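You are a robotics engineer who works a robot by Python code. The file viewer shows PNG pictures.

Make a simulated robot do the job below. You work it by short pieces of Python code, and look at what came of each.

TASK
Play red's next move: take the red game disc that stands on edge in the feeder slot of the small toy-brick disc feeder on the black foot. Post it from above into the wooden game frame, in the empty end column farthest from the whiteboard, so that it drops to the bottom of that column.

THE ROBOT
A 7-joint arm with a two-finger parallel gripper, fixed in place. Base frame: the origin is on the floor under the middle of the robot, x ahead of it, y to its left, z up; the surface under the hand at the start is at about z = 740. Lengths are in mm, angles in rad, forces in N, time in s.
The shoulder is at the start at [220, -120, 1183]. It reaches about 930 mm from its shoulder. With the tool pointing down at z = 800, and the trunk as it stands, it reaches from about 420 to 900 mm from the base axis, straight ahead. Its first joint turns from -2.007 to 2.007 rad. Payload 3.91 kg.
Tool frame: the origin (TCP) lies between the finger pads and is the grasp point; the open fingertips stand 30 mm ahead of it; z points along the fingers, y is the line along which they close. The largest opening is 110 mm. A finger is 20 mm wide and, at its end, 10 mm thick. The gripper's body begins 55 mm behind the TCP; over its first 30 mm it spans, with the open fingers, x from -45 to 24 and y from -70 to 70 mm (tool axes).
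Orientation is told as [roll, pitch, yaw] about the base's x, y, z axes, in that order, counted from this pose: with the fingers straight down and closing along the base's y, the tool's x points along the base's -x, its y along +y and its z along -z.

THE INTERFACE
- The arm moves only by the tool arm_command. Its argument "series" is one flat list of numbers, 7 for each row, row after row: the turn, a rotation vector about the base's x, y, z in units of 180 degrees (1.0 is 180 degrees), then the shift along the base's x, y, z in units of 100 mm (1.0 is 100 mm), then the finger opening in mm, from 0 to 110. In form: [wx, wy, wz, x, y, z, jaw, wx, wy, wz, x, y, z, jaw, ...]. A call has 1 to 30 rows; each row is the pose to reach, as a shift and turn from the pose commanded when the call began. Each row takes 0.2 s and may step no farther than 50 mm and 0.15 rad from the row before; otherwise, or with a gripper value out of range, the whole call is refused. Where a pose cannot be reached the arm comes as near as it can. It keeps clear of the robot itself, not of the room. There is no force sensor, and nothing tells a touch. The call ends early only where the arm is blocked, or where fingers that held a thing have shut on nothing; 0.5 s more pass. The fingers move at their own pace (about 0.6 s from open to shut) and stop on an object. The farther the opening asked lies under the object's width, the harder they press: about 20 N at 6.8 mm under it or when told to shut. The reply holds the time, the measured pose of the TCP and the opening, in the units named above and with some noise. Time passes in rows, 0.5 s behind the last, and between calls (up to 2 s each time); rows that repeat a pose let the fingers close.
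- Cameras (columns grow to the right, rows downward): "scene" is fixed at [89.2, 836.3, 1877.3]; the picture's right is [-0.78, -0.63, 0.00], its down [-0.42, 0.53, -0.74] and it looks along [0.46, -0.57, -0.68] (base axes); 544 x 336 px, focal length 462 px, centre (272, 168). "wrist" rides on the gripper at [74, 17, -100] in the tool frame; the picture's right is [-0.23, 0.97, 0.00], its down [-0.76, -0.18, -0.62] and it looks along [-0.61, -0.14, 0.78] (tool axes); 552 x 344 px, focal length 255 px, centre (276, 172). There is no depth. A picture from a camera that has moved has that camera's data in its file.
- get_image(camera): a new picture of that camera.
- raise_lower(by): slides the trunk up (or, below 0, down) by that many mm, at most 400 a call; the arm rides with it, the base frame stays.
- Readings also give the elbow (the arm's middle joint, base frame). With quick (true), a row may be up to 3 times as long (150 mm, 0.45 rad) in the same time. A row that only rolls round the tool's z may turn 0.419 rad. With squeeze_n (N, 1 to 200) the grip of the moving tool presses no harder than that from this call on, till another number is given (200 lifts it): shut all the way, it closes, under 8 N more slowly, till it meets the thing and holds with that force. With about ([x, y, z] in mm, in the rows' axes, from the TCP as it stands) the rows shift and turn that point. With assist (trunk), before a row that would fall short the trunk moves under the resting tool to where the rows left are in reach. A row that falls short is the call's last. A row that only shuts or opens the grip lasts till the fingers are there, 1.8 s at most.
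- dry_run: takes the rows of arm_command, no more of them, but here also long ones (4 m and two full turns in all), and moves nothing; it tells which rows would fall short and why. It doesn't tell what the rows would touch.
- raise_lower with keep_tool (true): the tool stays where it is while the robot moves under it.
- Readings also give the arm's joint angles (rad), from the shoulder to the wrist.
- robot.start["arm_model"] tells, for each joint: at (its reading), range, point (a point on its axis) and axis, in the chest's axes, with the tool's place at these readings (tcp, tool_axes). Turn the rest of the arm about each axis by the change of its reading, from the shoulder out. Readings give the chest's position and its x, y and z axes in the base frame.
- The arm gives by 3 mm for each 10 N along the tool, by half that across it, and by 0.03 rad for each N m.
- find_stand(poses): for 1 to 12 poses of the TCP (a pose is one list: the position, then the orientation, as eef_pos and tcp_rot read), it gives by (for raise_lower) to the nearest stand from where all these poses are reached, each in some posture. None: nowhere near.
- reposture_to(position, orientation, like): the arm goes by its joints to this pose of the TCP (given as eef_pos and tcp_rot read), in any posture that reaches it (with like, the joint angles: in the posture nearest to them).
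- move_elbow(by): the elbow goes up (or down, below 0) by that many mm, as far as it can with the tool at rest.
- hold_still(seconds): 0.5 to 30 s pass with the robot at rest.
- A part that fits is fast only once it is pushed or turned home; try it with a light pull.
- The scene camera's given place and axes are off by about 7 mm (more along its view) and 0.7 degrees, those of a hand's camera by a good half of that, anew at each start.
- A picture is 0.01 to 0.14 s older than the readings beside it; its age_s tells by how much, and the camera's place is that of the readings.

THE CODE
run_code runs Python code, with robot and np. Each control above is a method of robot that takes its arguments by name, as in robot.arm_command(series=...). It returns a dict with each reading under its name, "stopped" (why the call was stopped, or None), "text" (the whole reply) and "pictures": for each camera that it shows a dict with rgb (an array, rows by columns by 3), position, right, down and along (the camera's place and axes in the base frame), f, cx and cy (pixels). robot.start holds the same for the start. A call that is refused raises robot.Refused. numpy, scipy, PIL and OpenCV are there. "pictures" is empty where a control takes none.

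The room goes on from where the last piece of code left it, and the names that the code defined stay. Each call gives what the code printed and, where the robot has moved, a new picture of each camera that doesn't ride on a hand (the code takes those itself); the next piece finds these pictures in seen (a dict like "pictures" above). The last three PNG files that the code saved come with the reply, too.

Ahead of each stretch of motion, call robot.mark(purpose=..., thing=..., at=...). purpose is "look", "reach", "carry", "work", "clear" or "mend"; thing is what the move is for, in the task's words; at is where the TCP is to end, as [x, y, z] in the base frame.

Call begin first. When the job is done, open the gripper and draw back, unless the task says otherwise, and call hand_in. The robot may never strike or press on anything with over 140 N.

Request:
begin()

```text
The code runs in /workdir/runs/start0.
t: 0.0
eef_pos: [475.9, 77.7, 1220.3]
tcp_rot: [-0.002, -0.001, 0.0]
opening: 109.8
joint angles: [-0.627, -0.066, 0.031, 2.176, 0.002, 1.031, 0.658]
elbow: [229.9, -109.6, 1566.7]
trunk travel left (down, up): [-758.0, 232.0]
chest position: [221.0, -0.8, 1182.8]
chest axes: [[1.0, -0.0002, -0.0006], [0.0002, 1.0, 0.0003], [0.0006, -0.0003, 1.0]]
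at 0 s; pictures: scene
```

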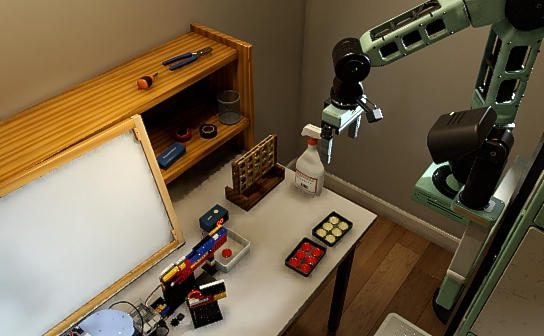

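```python
from PIL import Image
import cv2, json
print({k:v for k,v in robot.start.items() if k not in('pictures',)})
def save(p,name,s=3,box=None):
    im=Image.fromarray(np.asarray(p['rgb']).astype(np.uint8))
    if box: im=im.crop(box)
    im=im.resize((int(im.width*s),int(im.height*s)),Image.BICUBIC); im.save(name)
r=robot.get_image(camera='scene'); S0=r['pictures']['scene']
r=robot.get_image(camera='wrist'); W0=r['pictures']['wrist']
print({k:v for k,v in S0.items() if k!='rgb'});print({k:v for k,v in W0.items() if k!='rgb'})
save(S0,'s.png',3); save(W0,'w.png',3); save(S0,'s2.png',6,(130,120,350,336))
```

```text
{'stopped': None, 'text': 't: 0.0\neef_pos: [475.9, 77.7, 1220.3]\ntcp_rot: [-0.002, -0.001, 0.0]\nopening: 109.8\njoint angles: [-0.627, -0.066, 0.031, 2.176, 0.002, 1.031, 0.658]\nelbow: [229.9, -109.6, 1566.7]\ntrunk travel left (down, up): [-758.0, 232.0]\nchest position: [221.0, -0.8, 1182.8]\nchest axes: [[1.0, -0.0002, -0.0006], [0.0002, 1.0, 0.0003], [0.0006, -0.0003, 1.0]]', 't': 0.0, 'eef_pos': [475.9, 77.7, 1220.3], 'tcp_rot': [-0.002, -0.001, 0.0], 'opening': 109.8, 'joint angles': [-0.627, -0.066, 0.031, 2.176, 0.002, 1.031, 0.658], 'elbow': [229.9, -109.6, 1566.7], 'trunk travel left (down, up)': [-758.0, 232.0], 'chest position': [221.0, -0.8, 1182.8], 'chest axes': [[1.0, -0.0002, -0.0006], [0.0002, 1.0, 0.0003], [0.0006, -0.0003, 1.0]], 'arm_model': {'at': [-0.62692, -0.06562, 0.03194, 2.1759, 0.00244, 1.03132, 0.65764], 'range': [[-1.95477, 1.95477], [-0.31416, 2.70526], [-2.56563, 2.56563], [0.03491, 2.56563], [-2.86234, 2.86234], [-2.00713, 2.00713], [-3.00197, 3.00197]], 'point': [[-0.7, -119.7, -99.6], [-0.7, -119.6, 0.4], [-6.9, -124.0, 114.6], [8.8, -110.9, 383.7], [97.7, -42.2, 360.7], [254.1, 78.5, 242.5], [254.1, 78.4, 172.5]],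 'axis': [[0.0006, -0.0003, -1.0], [-0.5866, 0.8099, -0.0006], [-0.0537, -0.0381, 0.9978], [-0.6122, 0.7907, -0.0027], [0.6794, 0.5242, -0.5134], [-0.6111, 0.7915, -0.0006], [0.0006, -0.0003, -1.0]], 'slides': [False, False, False, False, False, False, False], 'tcp': [254.2, 78.4, 37.5], 'tool_axes': [[-1.0, 0.0001, -0.0006], [0.0001, 1.0, -0.0003], [0.0006, -0.0003, -1.0]]}}
{'position': array([  89.2,  836.3, 1877.3]), 'right': array([-0.7802, -0.6255,  0.    ]), 'down': array([-0.4236,  0.5283, -0.7358]), 'along': array([ 0.4603, -0.5741, -0.6772]), 'f': 461.6, 'cx': 272.0, 'cy': 168.0, 'age_s': 0.069}
{'position': array([ 402.1,   94.7, 1320.3]), 'right': array([ 2.276e-01,  9.738e-01, -4.000e-04]), 'down': array([ 0.7621, -0.1779,  0.6226]), 'along': array([ 0.6062, -0.142 , -0.7825]), 'f': 254.7, 'cx': 276.0, 'cy': 172.0, 'age_s': 0.078}
at 0 s; pictures: s.png, w.png, s2.png
```

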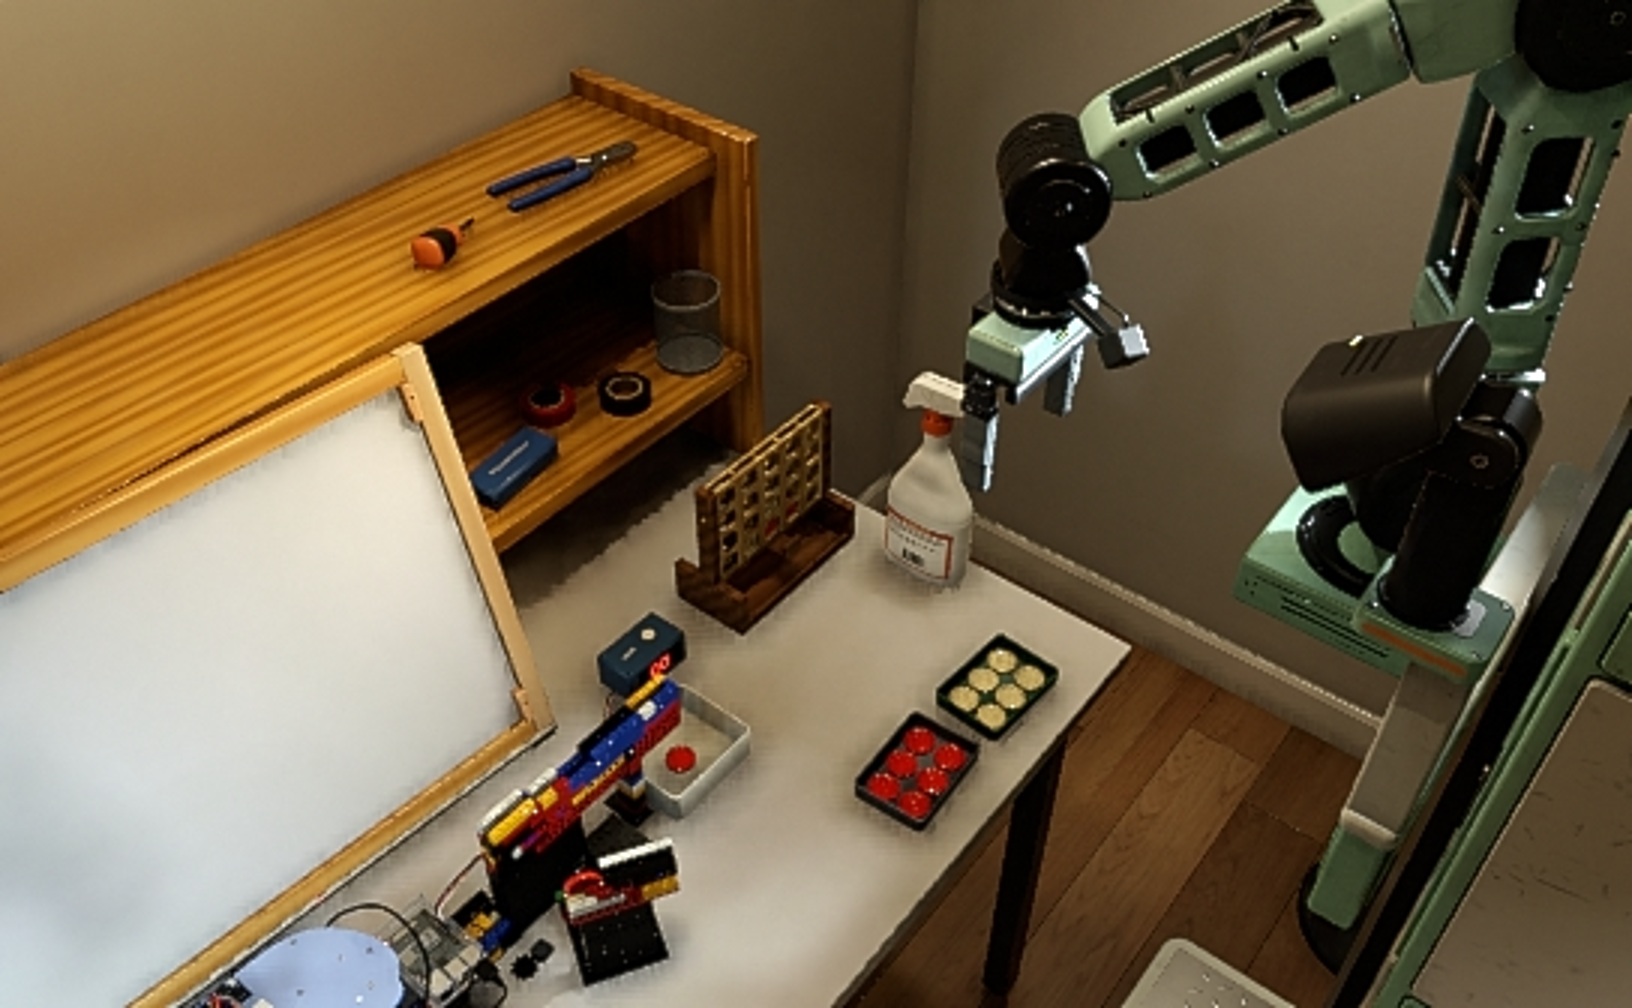

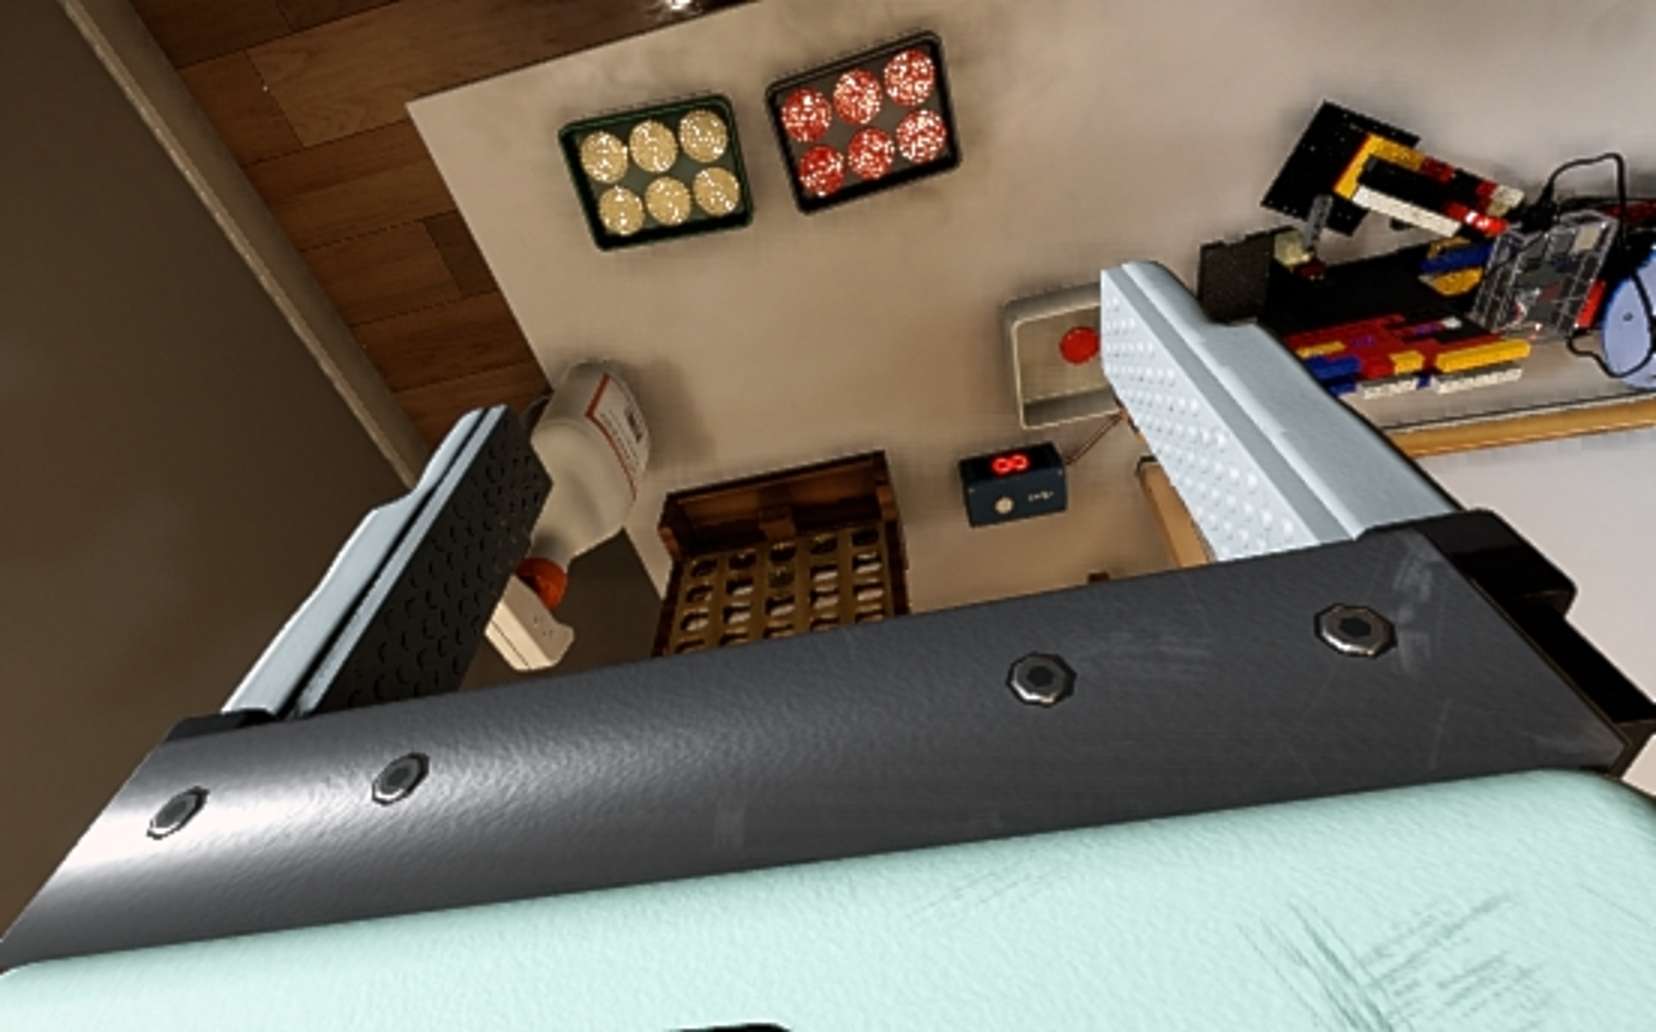

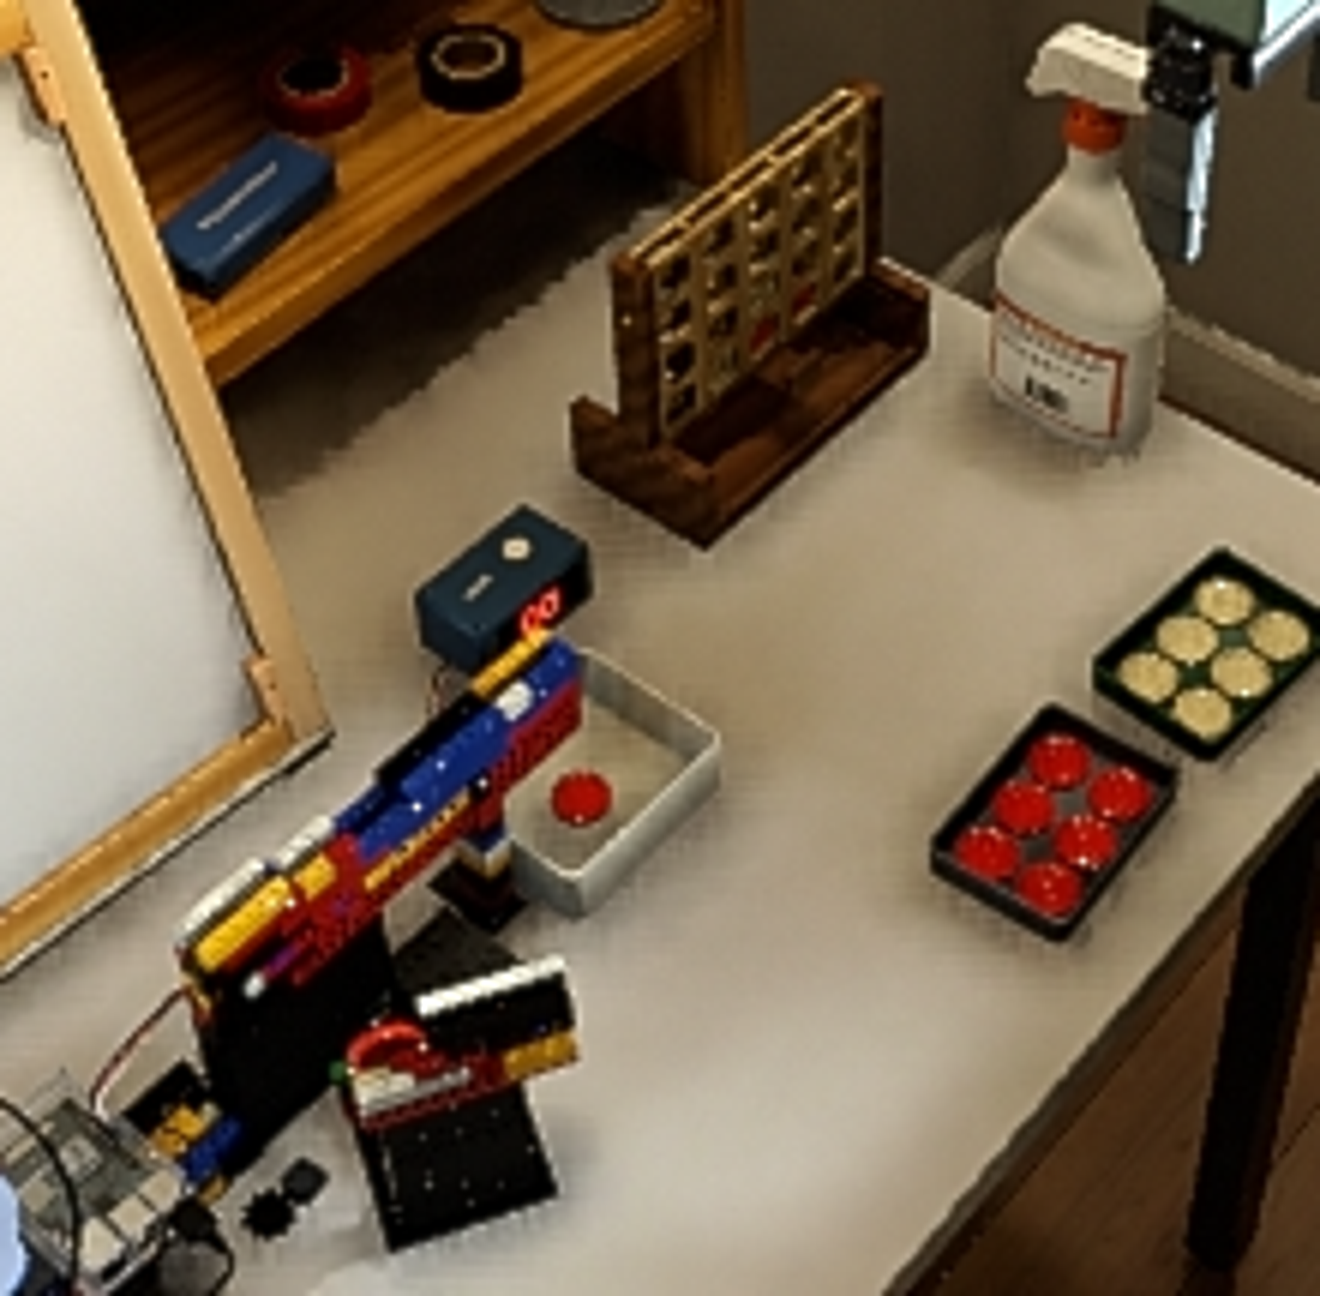

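```python
def grab(cam,n=6):
    ps=[robot.get_image(camera=cam)['pictures'][cam] for _ in range(n)]
    p=dict(ps[-1]); p['rgb']=np.mean([q['rgb'].astype(float) for q in ps],0)
    for k in('position','right','down','along'): p[k]=np.mean([q[k] for q in ps],0)
    return p
def ray(p,u,v):
    d=np.array(p['along'])+np.array(p['right'])*(u-p['cx'])/p['f']+np.array(p['down'])*(v-p['cy'])/p['f']
    return np.array(p['position'],float),d/np.linalg.norm(d)
def atz(p,u,v,z):
    o,d=ray(p,u,v); return o+d*(z-o[2])/d[2]
def proj(p,X):
    d=np.array(X,float)-p['position']; z=d@p['along']
    return np.array([p['cx']+p['f']*(d@p['right'])/z,p['cy']+p['f']*(d@p['down'])/z]).T
def tri(*obs):
    A=np.zeros((3,3));b=np.zeros(3)
    for p,u,v in obs:
        o,d=ray(p,u,v);M=np.eye(3)-np.outer(d,d);A+=M;b+=M@o
    X=np.linalg.solve(A,b)
    return X,[np.round(proj(p,X)-[u,v],1) for p,u,v in obs]
from PIL import ImageDraw
def zoom(p,name,box,s=10,gamma=1.0,grid=10,pts=None):
    a=np.clip(np.asarray(p['rgb'],float)/255,0,1)**gamma*255
    im=Image.fromarray(a.astype(np.uint8)).crop(box)
    im=im.resize((int(im.width*s),int(im.height*s)),Image.BICUBIC)
    d=ImageDraw.Draw(im)
    if grid:
        for x in range(int(np.ceil(box[0]/grid))*grid,box[2],grid):
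            d.line([((x-box[0])*s,0),((x-box[0])*s,12)],fill=(0,255,255)); d.text(((x-box[0])*s+2,12),str(x),fill=(0,255,255))
        for y in range(int(np.ceil(box[1]/grid))*grid,box[3],grid):
            d.line([(0,(y-box[1])*s),(12,(y-box[1])*s)],fill=(0,255,255)); d.text((14,(y-box[1])*s-4),str(y),fill=(0,255,255))
    if pts is not None:
        for u,v in pts:
            x,y=(u-box[0])*s,(v-box[1])*s
            d.ellipse([x-2,y-2,x+2,y+2],fill=(0,255,0))
    im.save(name)
S0=grab('scene',10);W0=grab('wrist',10)
zoom(S0,'a.png',(160,255,250,336),12,0.6)
zoom(W0,'b.png',(400,15,530,110),10,0.6)
zoom(S0,'c.png',(215,120,300,220),12,0.6)
```

```text
at 0 s; pictures: a.png, b.png, c.png
```

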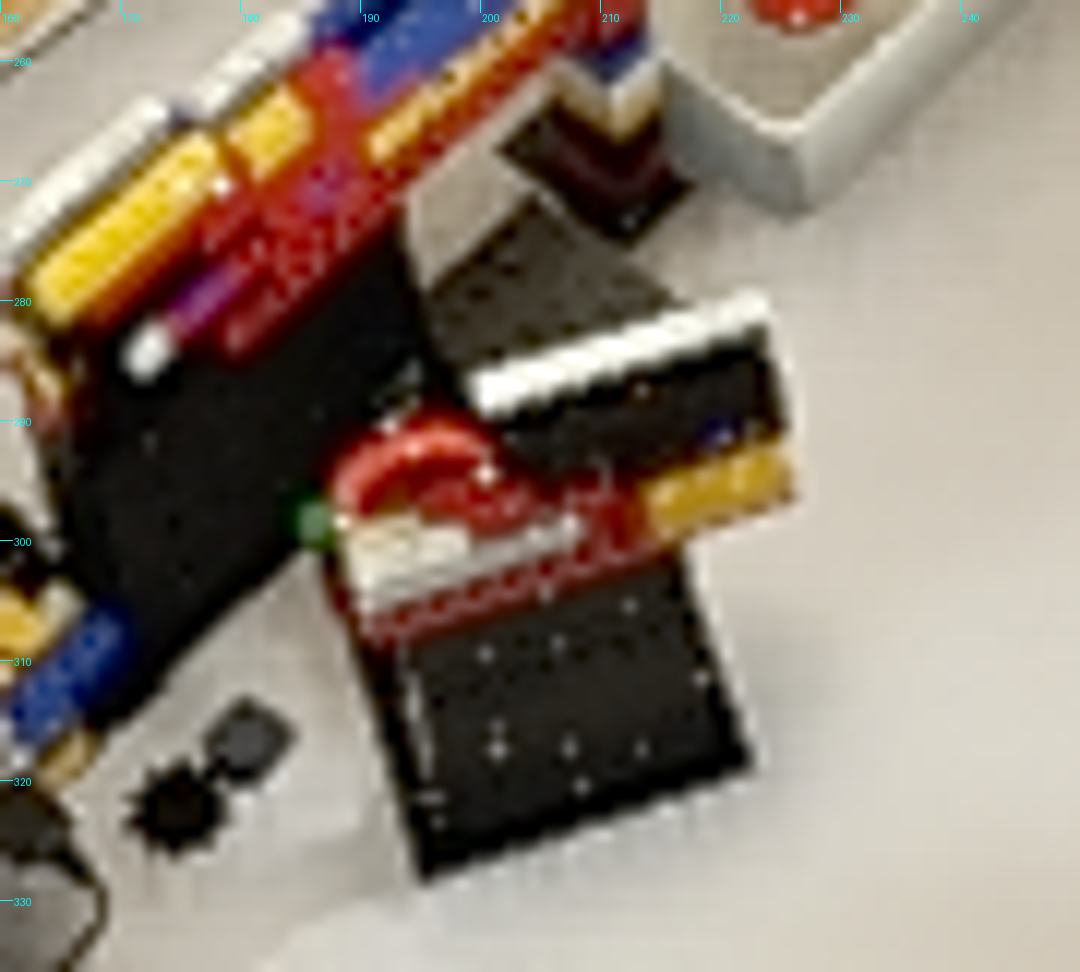

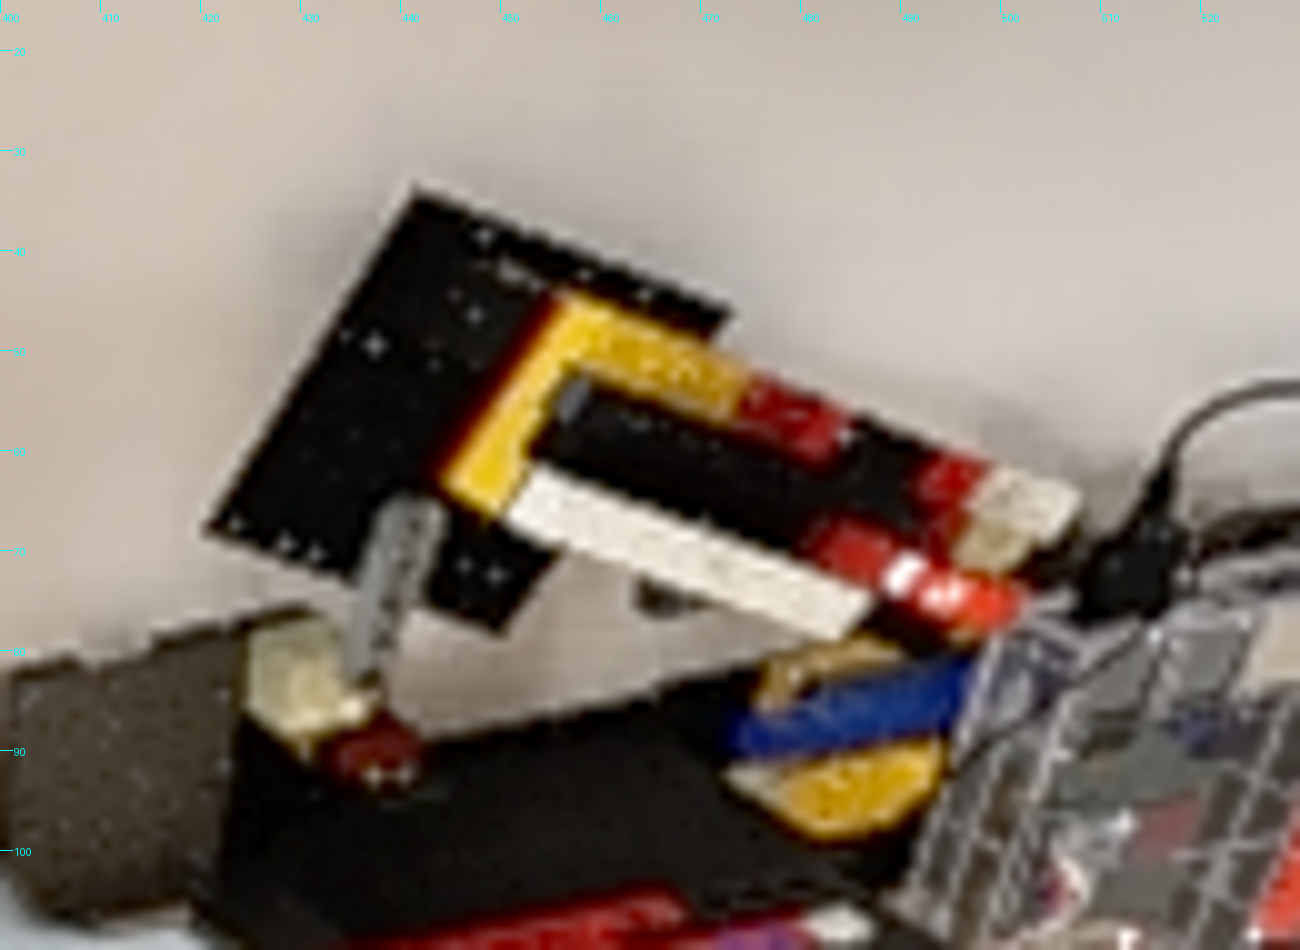

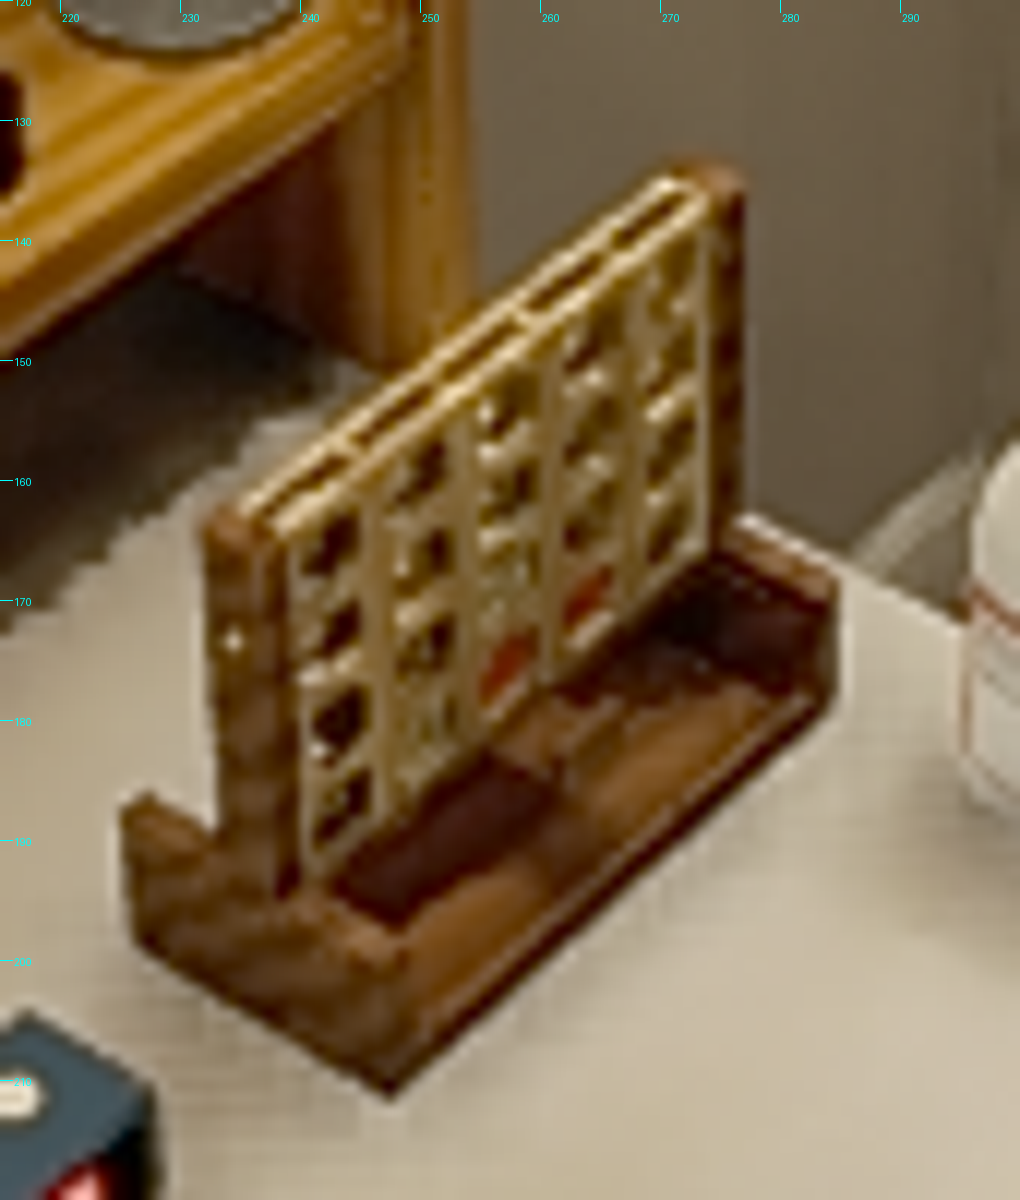

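```python
np.set_printoptions(precision=1,suppress=True)
P={'table corner':((377,216.3),(135.3,34.7)),
'tray disc':((227,253),(360,115)),
'disc top':((195,291.5),(492,73)),
'white R end':((223.5,280.3),(452,64)),
'white L end':((199.5,288),(485.5,76.5)),
'yellow corner':((225.5,292.5),(457,44)),
'white corner':((190,303),(508,64)),
'foot near R':((223,319.3),(441.5,33.5)),
'foot near L':((195.3,328.7),(473.3,46)),
'frame base near':((247.5,211.5),(295,150.3)),
'frame base far':((284.5,179),(222,164.5)),
'timer btn':((216,211.5),(334.7,168.5)),
}
for k,(a,b) in P.items(): print(k,*tri((S0,*a),(W0,*b)))
for k,a in {'base near':(247.5,211.5),'base far':(284.5,179),'base back':(226,198.5)}.items(): print(k,atz(S0,*a,740))
for z in (880,890,900,910,920): print(z,atz(S0,235,163.5,z),atz(S0,273.7,134.5,z),atz(S0,269,138,z))
zoom(W0,'b.png',(150,110,330,240),7,0.6)
zoom(W0,'a.png',(170,0,330,100),7,0.8)
zoom(S0,'c.png',(275,195,385,285),10,0.8)
```

```text
table corner [ 455.7 -228.3  678.5] [array([ 5.2, -0.6]), array([8.2, 5.2])]
tray disc [743.6 240.  710.4] [array([0.7, 0.8]), array([0.2, 1.2])]
disc top [645.1 448.6 842.7] [array([2.1, 2.1]), array([0.5, 4.3])]
white R end [613.2 376.3 838.6] [array([2.2, 2. ]), array([0.7, 4.4])]
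white L end [644.6 435.1 846.2] [array([1.4, 1.4]), array([0.3, 2.8])]
yellow corner [590.1 391.3 818.9] [array([3.4, 2.7]), array([1. , 6.4])]
white corner [636.2 477.  835.9] [array([1.8, 1.8]), array([0.4, 3.6])]
foot near R [592.4 413.4 716.6] [array([2.1, 1.6]), array([0.6, 3.5])]
foot near L [631.1 481.7 720.7] [array([1.6, 1.4]), array([0.4, 2.8])]
frame base near [825.   53.6 687.5] [array([0., 0.]), array([0. , 0.1])]
frame base far [ 857.5 -197.9  636.4] [array([-0.3, -0.3]), array([-0.1, -0.5])]
timer btn [870.8 156.4 746.3] [array([-0.2, -0.3]), array([-0. , -0.4])]
base near [792.7  88.1 740. ]
base far [ 791.6 -110.6  740. ]
base back [888.4  89.1 740. ]
880 [873.6  48.7 880. ] [ 869.7 -146.5  880. ] [ 870.2 -121.4  880. ]
890 [865.7  56.6 890. ] [ 861.8 -136.7  890. ] [ 862.4 -111.8  890. ]
900 [857.8  64.5 900. ] [ 854.  -126.8  900. ] [ 854.6 -102.2  900. ]
910 [850.   72.4 910. ] [ 846.2 -117.   910. ] [846.7 -92.6 910. ]
920 [842.1  80.3 920. ] [ 838.4 -107.1  920. ] [838.9 -83.  920. ]
at 0 s; pictures: b.png, a.png, c.png
```

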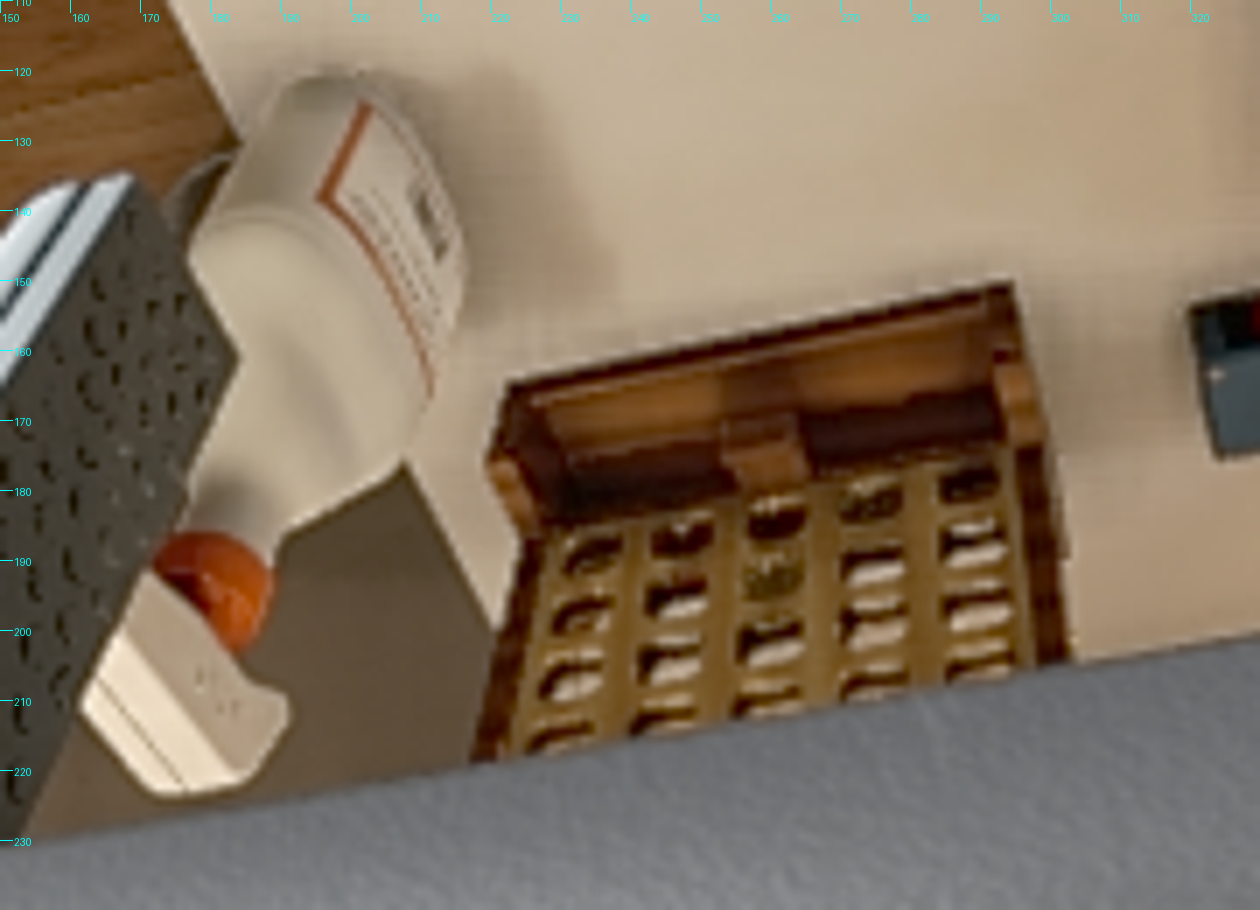

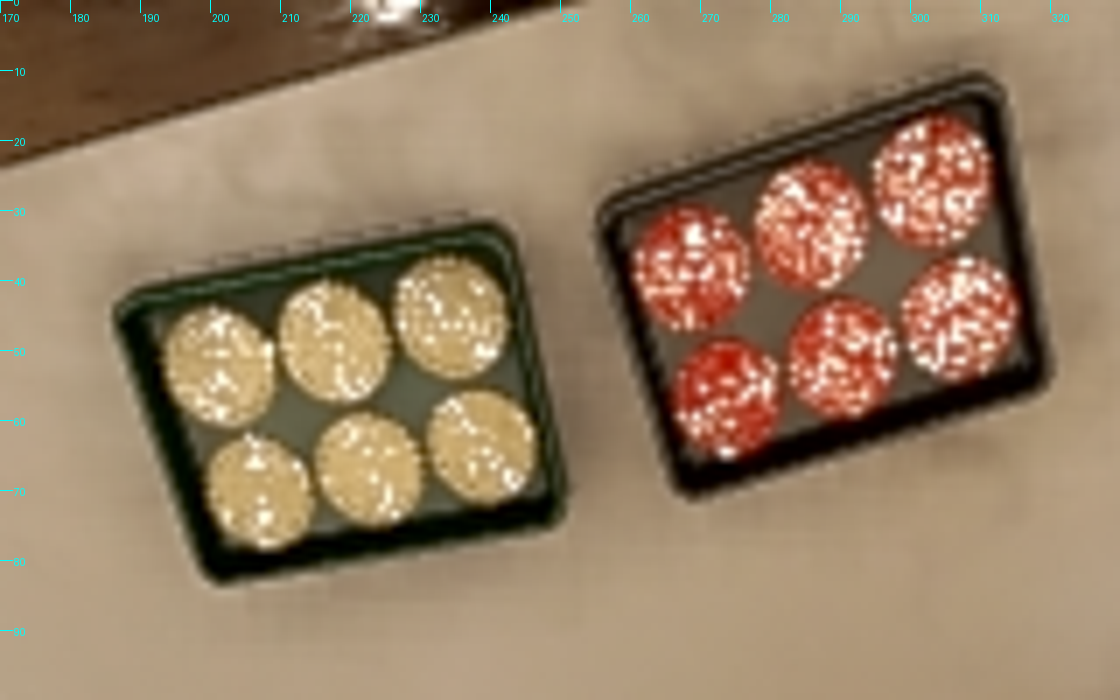

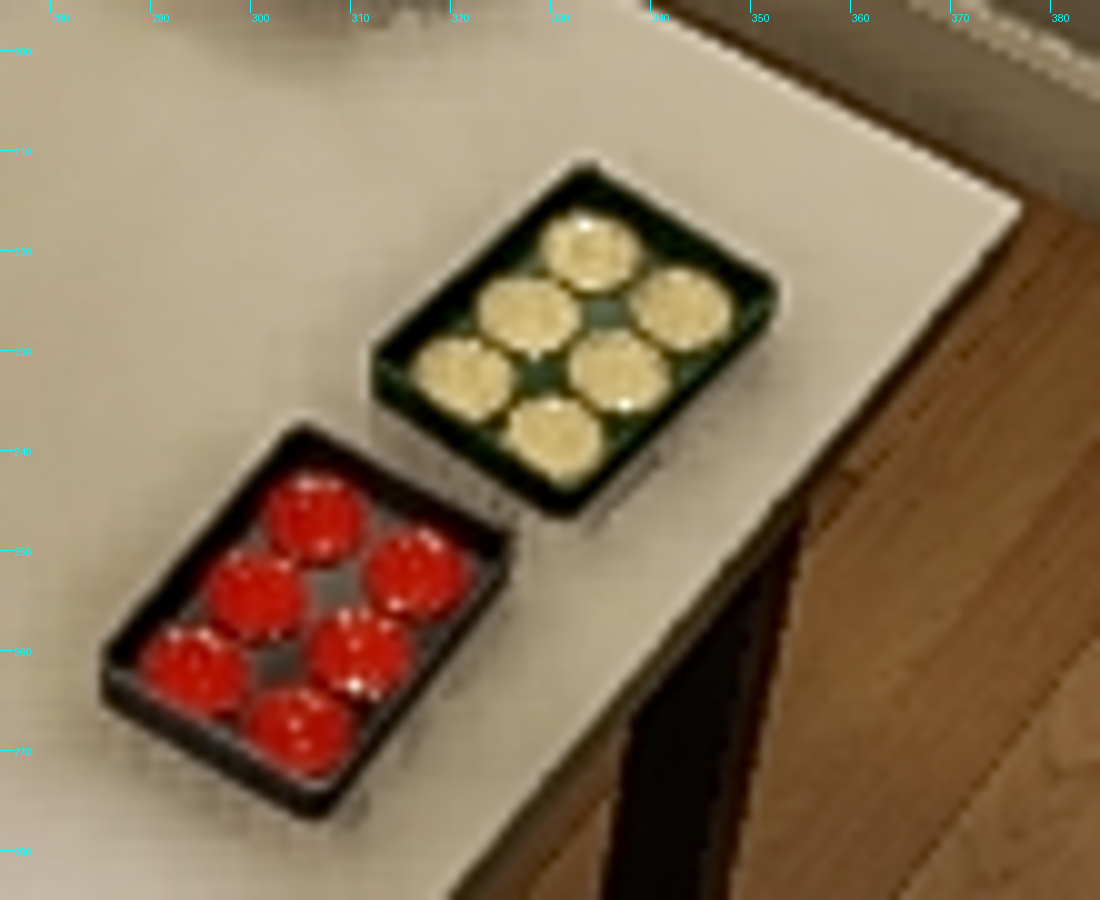

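```python
from scipy.ndimage import map_coordinates, gaussian_filter
from scipy.spatial.transform import Rotation as Rot
def edgepts(p,a,b,n=20,w=5,ch=None,sign=0):
    g=np.asarray(p['rgb'],float); g=g.mean(2) if ch is None else g@np.array(ch,float)
    a=np.array(a,float);b=np.array(b,float);t=(b-a)/np.linalg.norm(b-a);nn=np.array([-t[1],t[0]])
    out=[];s=np.arange(-w,w+.01,.1)
    for k in np.linspace(0,1,n):
        c=a+(b-a)*k
        pr=np.mean([map_coordinates(g,[(c+j*t)[1]-.5+s*nn[1],(c+j*t)[0]-.5+s*nn[0]],order=3,mode='nearest') for j in(-1,0,1)],0)
        d=np.gradient(gaussian_filter(pr,5)); d=np.abs(d) if sign==0 else d*sign
        out.append(c+nn*s[np.argmax(d)])
    return np.array(out)
def straight(e):
    c=e.mean(0);u,s,vt=np.linalg.svd(e-c);return (e-c)@vt[1]
print(straight(edgepts(W0,(15,320),(505,257))))
print(straight(edgepts(W0,(24,0),(135,155),w=4)))
print(straight(edgepts(W0,(138,38),(182,126),w=3)))
print(straight(edgepts(S0,(374,219),(281,333),w=2)))
print(straight(edgepts(S0,(3,120),(187,33),w=3)))
R0=np.diag([-1.,1,-1])
def toolR(rpy): return Rot.from_euler('xyz',rpy).as_matrix()@R0
T=np.array(robot.start['eef_pos']);R=toolR(robot.start['tcp_rot'])
tips=[T+R@np.array([x,y,30]) for x in(-10,10) for y in(-55,55,-65,65)]
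zoom(S0,'a.png',(310,80,390,175),12,0.7,pts=[proj(S0,X) for X in tips])
zoom(W0,'b.png',(110,60,450,230),4,0.7,pts=[proj(W0,X) for X in tips])
print(robot.find_stand(poses=[[630,455,870,0,0,1.08],[630,455,980,0,0,1.08],[840,-85,1000,0,0,1.57],[840,-85,950,0,0,1.57]])['text'])
```

```text
[-0.1 -0.1  0.1  0.2 -0.1  0.   0.1 -0.1 -0.   0.1  0.  -0.1  0.1  0.1
 -0.2  0.   0.1 -0.  -0.   0. ]
[ 0.2 -0.1 -0.2  0.   0.1  0.   0.   0.  -0.  -0.  -0.1  0.1  0.1 -0.1
  0.  -0.1  0.  -0.  -0.   0.1]
[ 0.   0.  -0.  -0.  -0.1  0.  -0.   0.1  0.   0.   0.  -0.   0.1 -0.1
  0.  -0.  -0.  -0.   0.   0. ]
[-0.  -0.1  0.1  0.1 -0.   0.   0.   0.   0.  -0.1  0.   0.1 -0.1 -0.1
 -0.  -0.1 -0.1 -0.   0.2  0.1]
[ 1.4 -0.8 -0.9 -0.7  0.9 -0.7 -0.4 -0.   1.  -0.1  0.3 -1.5  0.6  0.6
  0.7  0.9 -0.2  0.4 -1.  -0.7]
by: None
at 0 s; pictures: scene, a.png, b.png
```

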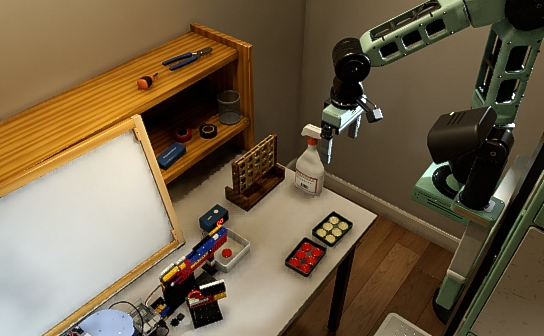

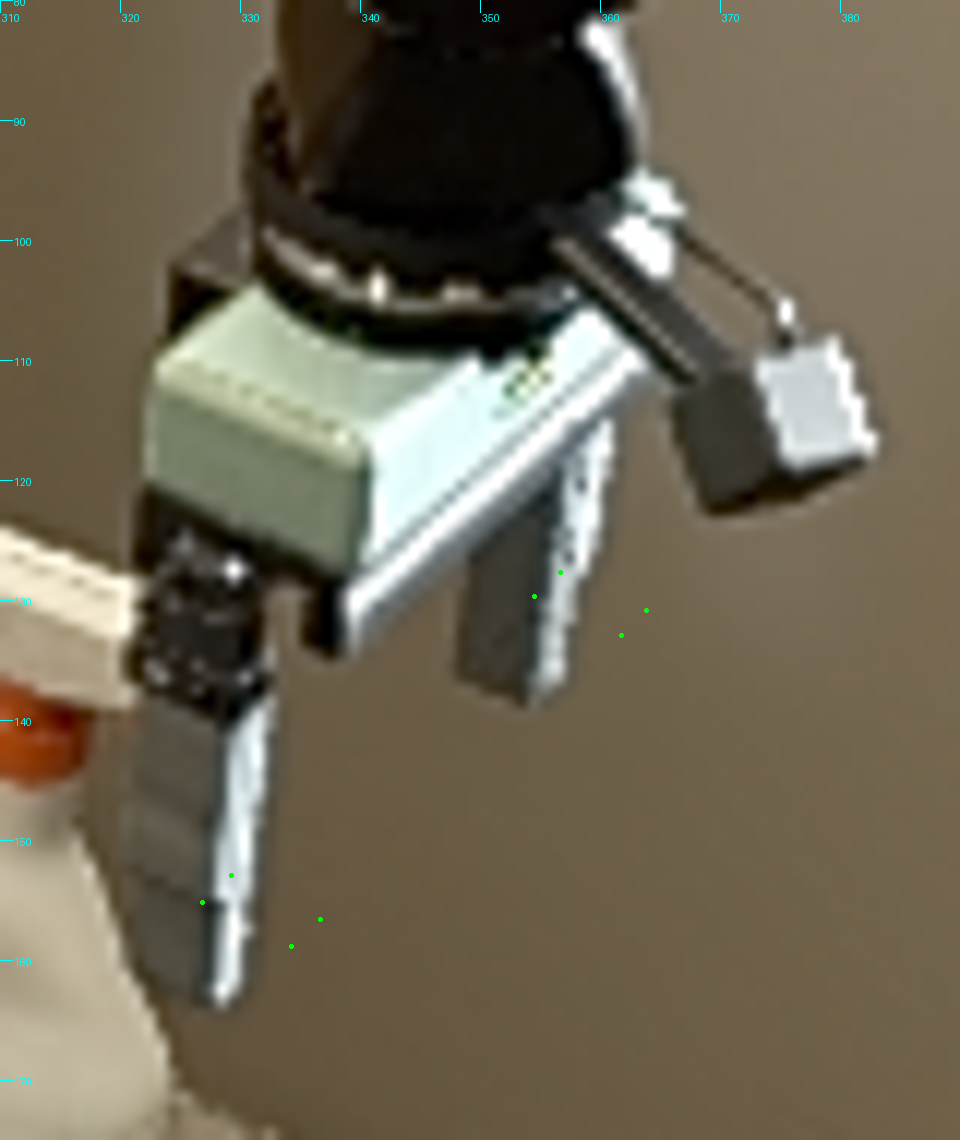

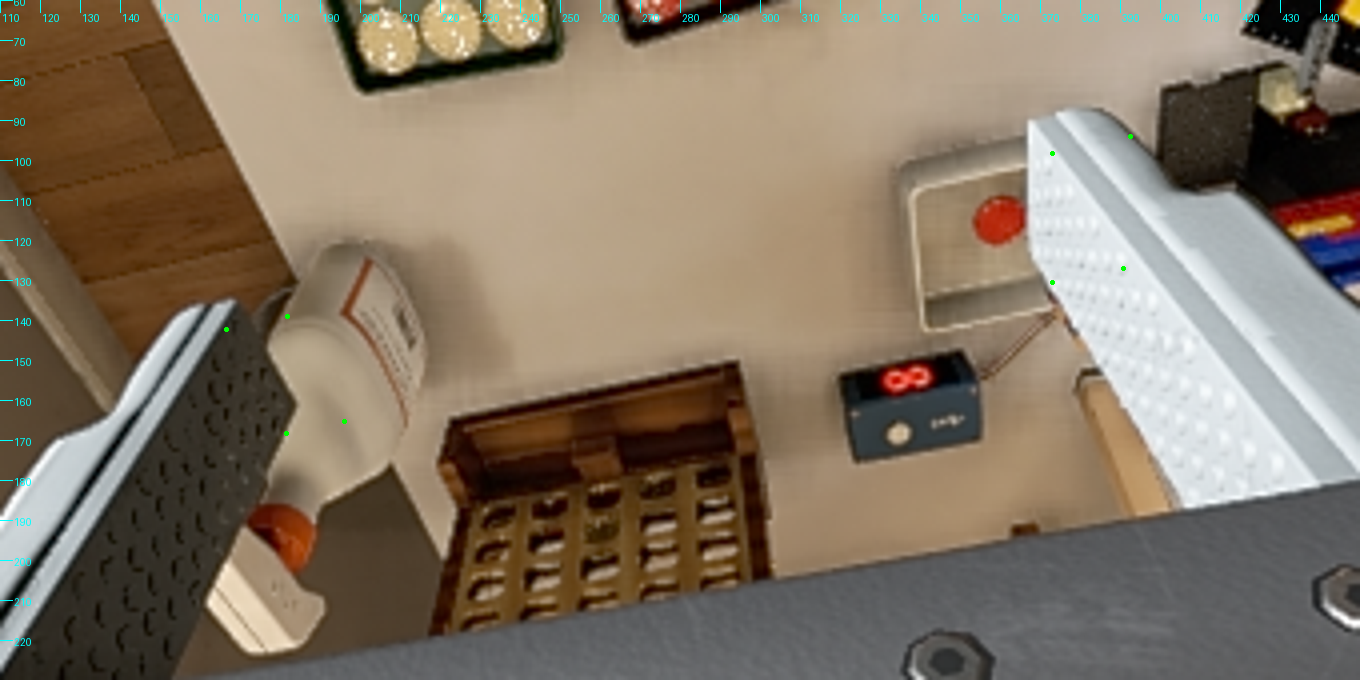

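```python
for p in [[630,455,870,0,0,1.08],[630,455,980,0,0,1.08],[610,435,870,0,0,1.08],[610,435,950,0,0,1.08],[610,435,870,0,0,-2.06],[840,-85,1000,0,0,1.57],[840,-85,950,0,0,1.57],[840,-85,950,0,0,-1.57]]:
    print(p,robot.find_stand(poses=[p])['text'])
from scipy.optimize import least_squares
# joint calibration from first two views
pairs=[((377.2,215.7),(135.3,34.7),0),((227,253),(360,115),None),
((334,220),(207,70),1),((343.2,225.7),(201.3,52.3),1),((327.8,226.5),(222.7,66.8),1),((336.8,232),(217.7,48.7),1),((321.3,232.7),(238.8,63.6),1),((330.4,238.6),(234.2,45.2),1),
((306.5,246.6),(273.7,57),1),((316.6,252.2),(268.6,38.3),1),((300.6,254.3),(290.3,51),1),((310.8,260.2),(285.6,32),1),((294.5,261.8),(306.8,45.3),1),((304.7,268),(303,25.6),1),
((247.5,211.5),(295,150.3),0),((216,211.5),(334.7,168.5),None),((223,319.3),(441.5,33.5),0),((195.3,328.7),(473.3,46),None),((223.5,280.3),(452,64),None),((199.5,288),(485.5,76.5),None),((195,291.5),(492,73),None)]
def adj(p,w,t):
    q=dict(p);M=Rot.from_rotvec(w).as_matrix()
    for k in('right','down','along'): q[k]=M@p[k]
    q['position']=p['position']+t;return q
def res(x):
    S=adj(S0,x[:3],x[3:6]);W=adj(W0,x[6:9],x[9:12]);r=[x[:3]/.008,x[3:6]/6,x[6:9]/.005,x[9:12]/3.5,[(x[12]-740)/5,(x[13]-10)/3]]
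    X=x[14:].reshape(-1,3)
    for (a,b,k),Xi in zip(pairs,X):
        r+=[(proj(S,Xi)-a)/.5,(proj(W,Xi)-b)/.5]
        if k is not None: r.append([(Xi[2]-x[12]-k*x[13])/1])
    for tp,uv in [((10,-55,30),(168.5,134.5)),((-10,-55,30),(184,160.5)),((10,55,30),(367,90)),((-10,55,30),(367.3,124))]:
        r.append((proj(W,T+R@np.array(tp))-uv)/2)
    for tp,uv in [((10,-55,30),(354.3,138.8)),((-10,-55,30),(348,136))]:
        r.append((proj(S,T+R@np.array(tp))-uv)/1)
    return np.concatenate(r)
x0=np.concatenate([np.zeros(12),[740,10]]+[tri((S0,*a),(W0,*b))[0] for a,b,k in pairs])
sol=least_squares(res,x0,x_scale='jac',loss='soft_l1');x=sol.x
print(sol.cost,np.degrees(x[:3]).round(2).tolist(),x[3:6],np.degrees(x[6:9]).round(2).tolist(),x[9:14]);print(x[14:].reshape(-1,3))
Sc=adj(S0,x[:3],x[3:6]);Wc=adj(W0,x[6:9],x[9:12]);cal0=x[:14].copy()
zt=x[12]
for k,a in {'base near':(247.5,211.5),'base far':(284.5,179),'base back':(226,198.5)}.items(): print(k,atz(Sc,*a,zt))
for z in (900,910,920,930): print(z,atz(Sc,235,163.5,z),atz(Sc,273.7,134.5,z),atz(Sc,269,138,z))
print('bottle collar',tri((Sc,312.3,141),(Wc,180.5,194)),'head',tri((Sc,306,125),(Wc,176,222)))
```

```text
[630, 455, 870, 0, 0, 1.08] by: None
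[630, 455, 980, 0, 0, 1.08] by: None
[610, 435, 870, 0, 0, 1.08] by: -100.0
[610, 435, 950, 0, 0, 1.08] by: 0.0
[610, 435, 870, 0, 0, -2.06] by: -100.0
[840, -85, 1000, 0, 0, 1.57] by: 0.0
[840, -85, 950, 0, 0, 1.57] by: 0.0
[840, -85, 950, 0, 0, -1.57] by: 0.0
13.881462472076848 [-1.04, 0.09, -0.08] [-8.8  0.6  2.2] [0.16, 0.14, -0.06] [  7.2   3.6  -3.  744.8  10.1]
[[ 443.1 -198.5  744.7]
 [ 720.   233.6  752.3]
 [ 538.2  -82.2  754.9]
 [ 502.5  -79.9  755. ]
 [ 539.5  -47.1  754.8]
 [ 503.9  -44.7  755. ]
 [ 541.1  -11.9  754.9]
 [ 505.3   -9.8  754.9]
 [ 545.3   62.7  754.8]
 [ 509.    60.9  754.9]
 [ 541.9   98.3  754.9]
 [ 505.8   96.2  754.8]
 [ 539.1  132.8  755. ]
 [ 502.8  131.2  754.9]
 [ 788.5   61.9  745. ]
 [ 836.8  155.7  792. ]
 [ 581.4  399.8  744.8]
 [ 619.8  466.4  746. ]
 [ 600.7  363.2  862.7]
 [ 633.1  420.7  867.5]
 [ 632.9  433.8  863.2]]
base near [787.4  60.4 744.8]
base far [ 788.3 -143.3  744.8]
base back [883.8  61.3 744.8]
900 [858.5  34.1 900. ] [ 857.1 -163.8  900. ] [ 857.4 -138.3  900. ]
910 [850.5  42.3 910. ] [ 849.2 -153.6  910. ] [ 849.4 -128.3  910. ]
920 [842.6  50.5 920. ] [ 841.3 -143.4  920. ] [ 841.5 -118.3  920. ]
930 [834.6  58.7 930. ] [ 833.3 -133.2  930. ] [ 833.6 -108.4  930. ]
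bottle collar (array([ 694.6, -156.2,  959.2]), [array([-0.1, -0.2]), array([ 0. , -0.3])]) head (array([ 735.3, -175.5,  991.7]), [array([-0.,  0.]), array([-0.,  0.])])
at 0 s; pictures: scene
```

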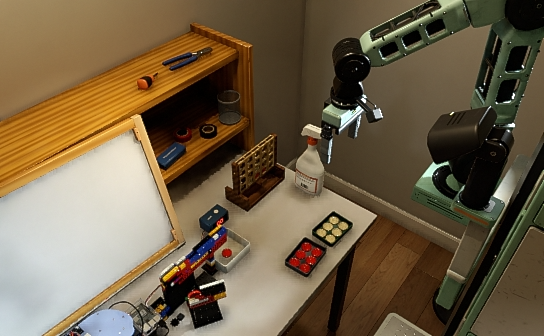

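```python
cmdP=np.array([475.9,77.7,1220.3]);cmdR=toolR([0,0,0])
def Rt(yaw,lean=0): # lean: deg about tool closing axis, + = fingertips away from camera side
    return Rot.from_euler('z',yaw,degrees=True).as_matrix()@Rot.from_euler('y',-lean,degrees=True).as_matrix()@R0
def row(P,Rm,j):
    return list(Rot.from_matrix(Rm@cmdR.T).as_rotvec()/np.pi)+list((np.array(P)-cmdP)/100)+[float(j)]
for lean in(0,8):
  for P in ([633,434,880],[640,444,875]):
    s=row([600,380,1000],Rt(61,lean),40)+row(np.array(P)+[0,0,50],Rt(61,lean),40)+row(P,Rt(61,lean),40)+row(np.array(P)+[0,0,100],Rt(61,lean),40)+row([836,-112,1020],Rt(90,lean),40)+row([836,-112,950],Rt(90,lean),40)
    print(lean,P,robot.dry_run(series=s)['text'])
    rpy=Rot.from_matrix(Rt(61,lean)@R0.T).as_euler('xyz')
    print(robot.find_stand(poses=[list(P)+list(rpy)])['text'])
print('whiteboard top corner',atz(Sc,138,115,1150),atz(Sc,138,115,1200),'bottom',atz(Sc,184.5,243,745))
print('big feeder',tri((Sc,161,276),(Wc,507,124)),tri((Sc,164,280),(Wc,509,116)))
```

```text
0 [633, 434, 880] every row is in reach
by: None
0 [640, 444, 875] every row is in reach
by: None
8 [633, 434, 880] every row is in reach
by: -100.0
8 [640, 444, 875] every row is in reach
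by: -100.0
whiteboard top corner [ 994.7  257.8 1150. ] [ 932.   297.5 1200. ] bottom [851.7 284.8 745. ]
big feeder (array([723.5, 466. , 890.3]), [array([-0.5, -0.7]), array([-0. , -1.1])]) (array([710.2, 468.1, 886.4]), [array([-0.3, -0.4]), array([-0. , -0.7])])
at 0 s; pictures: scene
```

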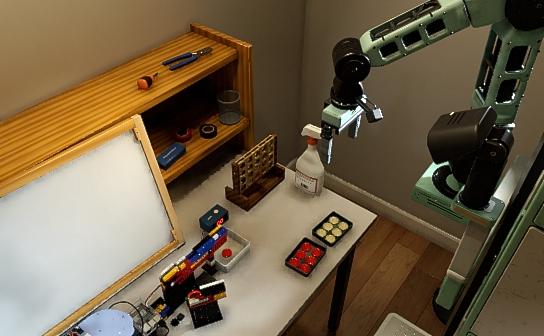

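```python
from scipy.spatial.transform import Slerp
from scipy.interpolate import CubicSpline
cmdJ=110.;LOG=[]
def move(P,Rm=None,j=None,via=(),n=None,speed=35,**kw):
    global cmdP,cmdR,cmdJ
    P=np.array(P,float);Rm=cmdR if Rm is None else Rm;j=cmdJ if j is None else j
    pts=np.array([cmdP]+[np.array(v,float) for v in via]+[P])   # bezier control points
    def bez(t):
        q=pts.copy()
        while len(q)>1:q=q[:-1]*(1-t)+q[1:]*t
        return q[0]
    tt=np.linspace(0,1,200);cur=np.array([bez(t) for t in tt]);L=np.r_[0,np.cumsum(np.linalg.norm(np.diff(cur,axis=0),axis=1))]
    ang=np.linalg.norm(Rot.from_matrix(Rm@cmdR.T).as_rotvec())
    if n is None:n=int(max(2,np.ceil(1.5*L[-1]/speed),np.ceil(1.5*ang/.13)))
    sl=Slerp([0,1],Rot.from_matrix([cmdR,Rm]));s=[]
    for i in range(1,n+1):
        u=i/n;u=min(1,3*u*u-2*u**3)
        s+=row(bez(np.interp(u*L[-1],L,tt)) if L[-1]>1e-6 else P,sl(u).as_matrix(),cmdJ+(j-cmdJ)*u)
    r=robot.arm_command(series=[float(v) for v in s],**kw)
    cmdP,cmdR,cmdJ=P,Rm,j;LOG.append(r);print(r['text'],r['stopped']);return r
robot.mark(purpose='reach',thing='red game disc in the feeder slot',at=[633,434,882])
r=move([605,385,985],Rt(61),60,via=[[560,290,1130]],speed=45)
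W1=grab('wrist',8);S1=grab('scene',8)
print({k:np.round(v,4).tolist() for k,v in W1.items() if k!='rgb'})
print(robot.get_image(camera='wrist')['text'])
zoom(W1,'a.png',(0,0,552,344),3,0.7,grid=50)
zoom(W1,'b.png',(210,40,350,180),8,0.7)
```

```text
t: 4.1
eef_pos: [604.4, 385.2, 986.8]
tcp_rot: [0.001, 0.003, 1.064]
opening: 60.0
joint angles: [-0.787, 0.998, 0.246, 1.225, -0.253, 0.951, 0.01]
elbow: [455.0, 127.4, 1357.6]
joints allow a turn about the tool's z of: [3.665, -3.316]
trunk travel left (down, up): [-758.0, 232.0]
chest position: [221.8, -0.2, 1183.0]
chest axes: [[1.0, 0.0, -0.001], [0.0, 1.0, -0.0002], [0.001, 0.0002, 1.0]] None
{'position': [551.6, 327.6, 1086.6], 'right': [-0.7403, 0.6722, -0.0003], 'down': [0.5269, 0.5805, 0.6208], 'along': [0.4175, 0.4594, -0.784], 'f': 254.7, 'cx': 276.0, 'cy': 172.0, 'age_s': 0.063}
taken
at 4 s; pictures: scene, a.png, b.png
```

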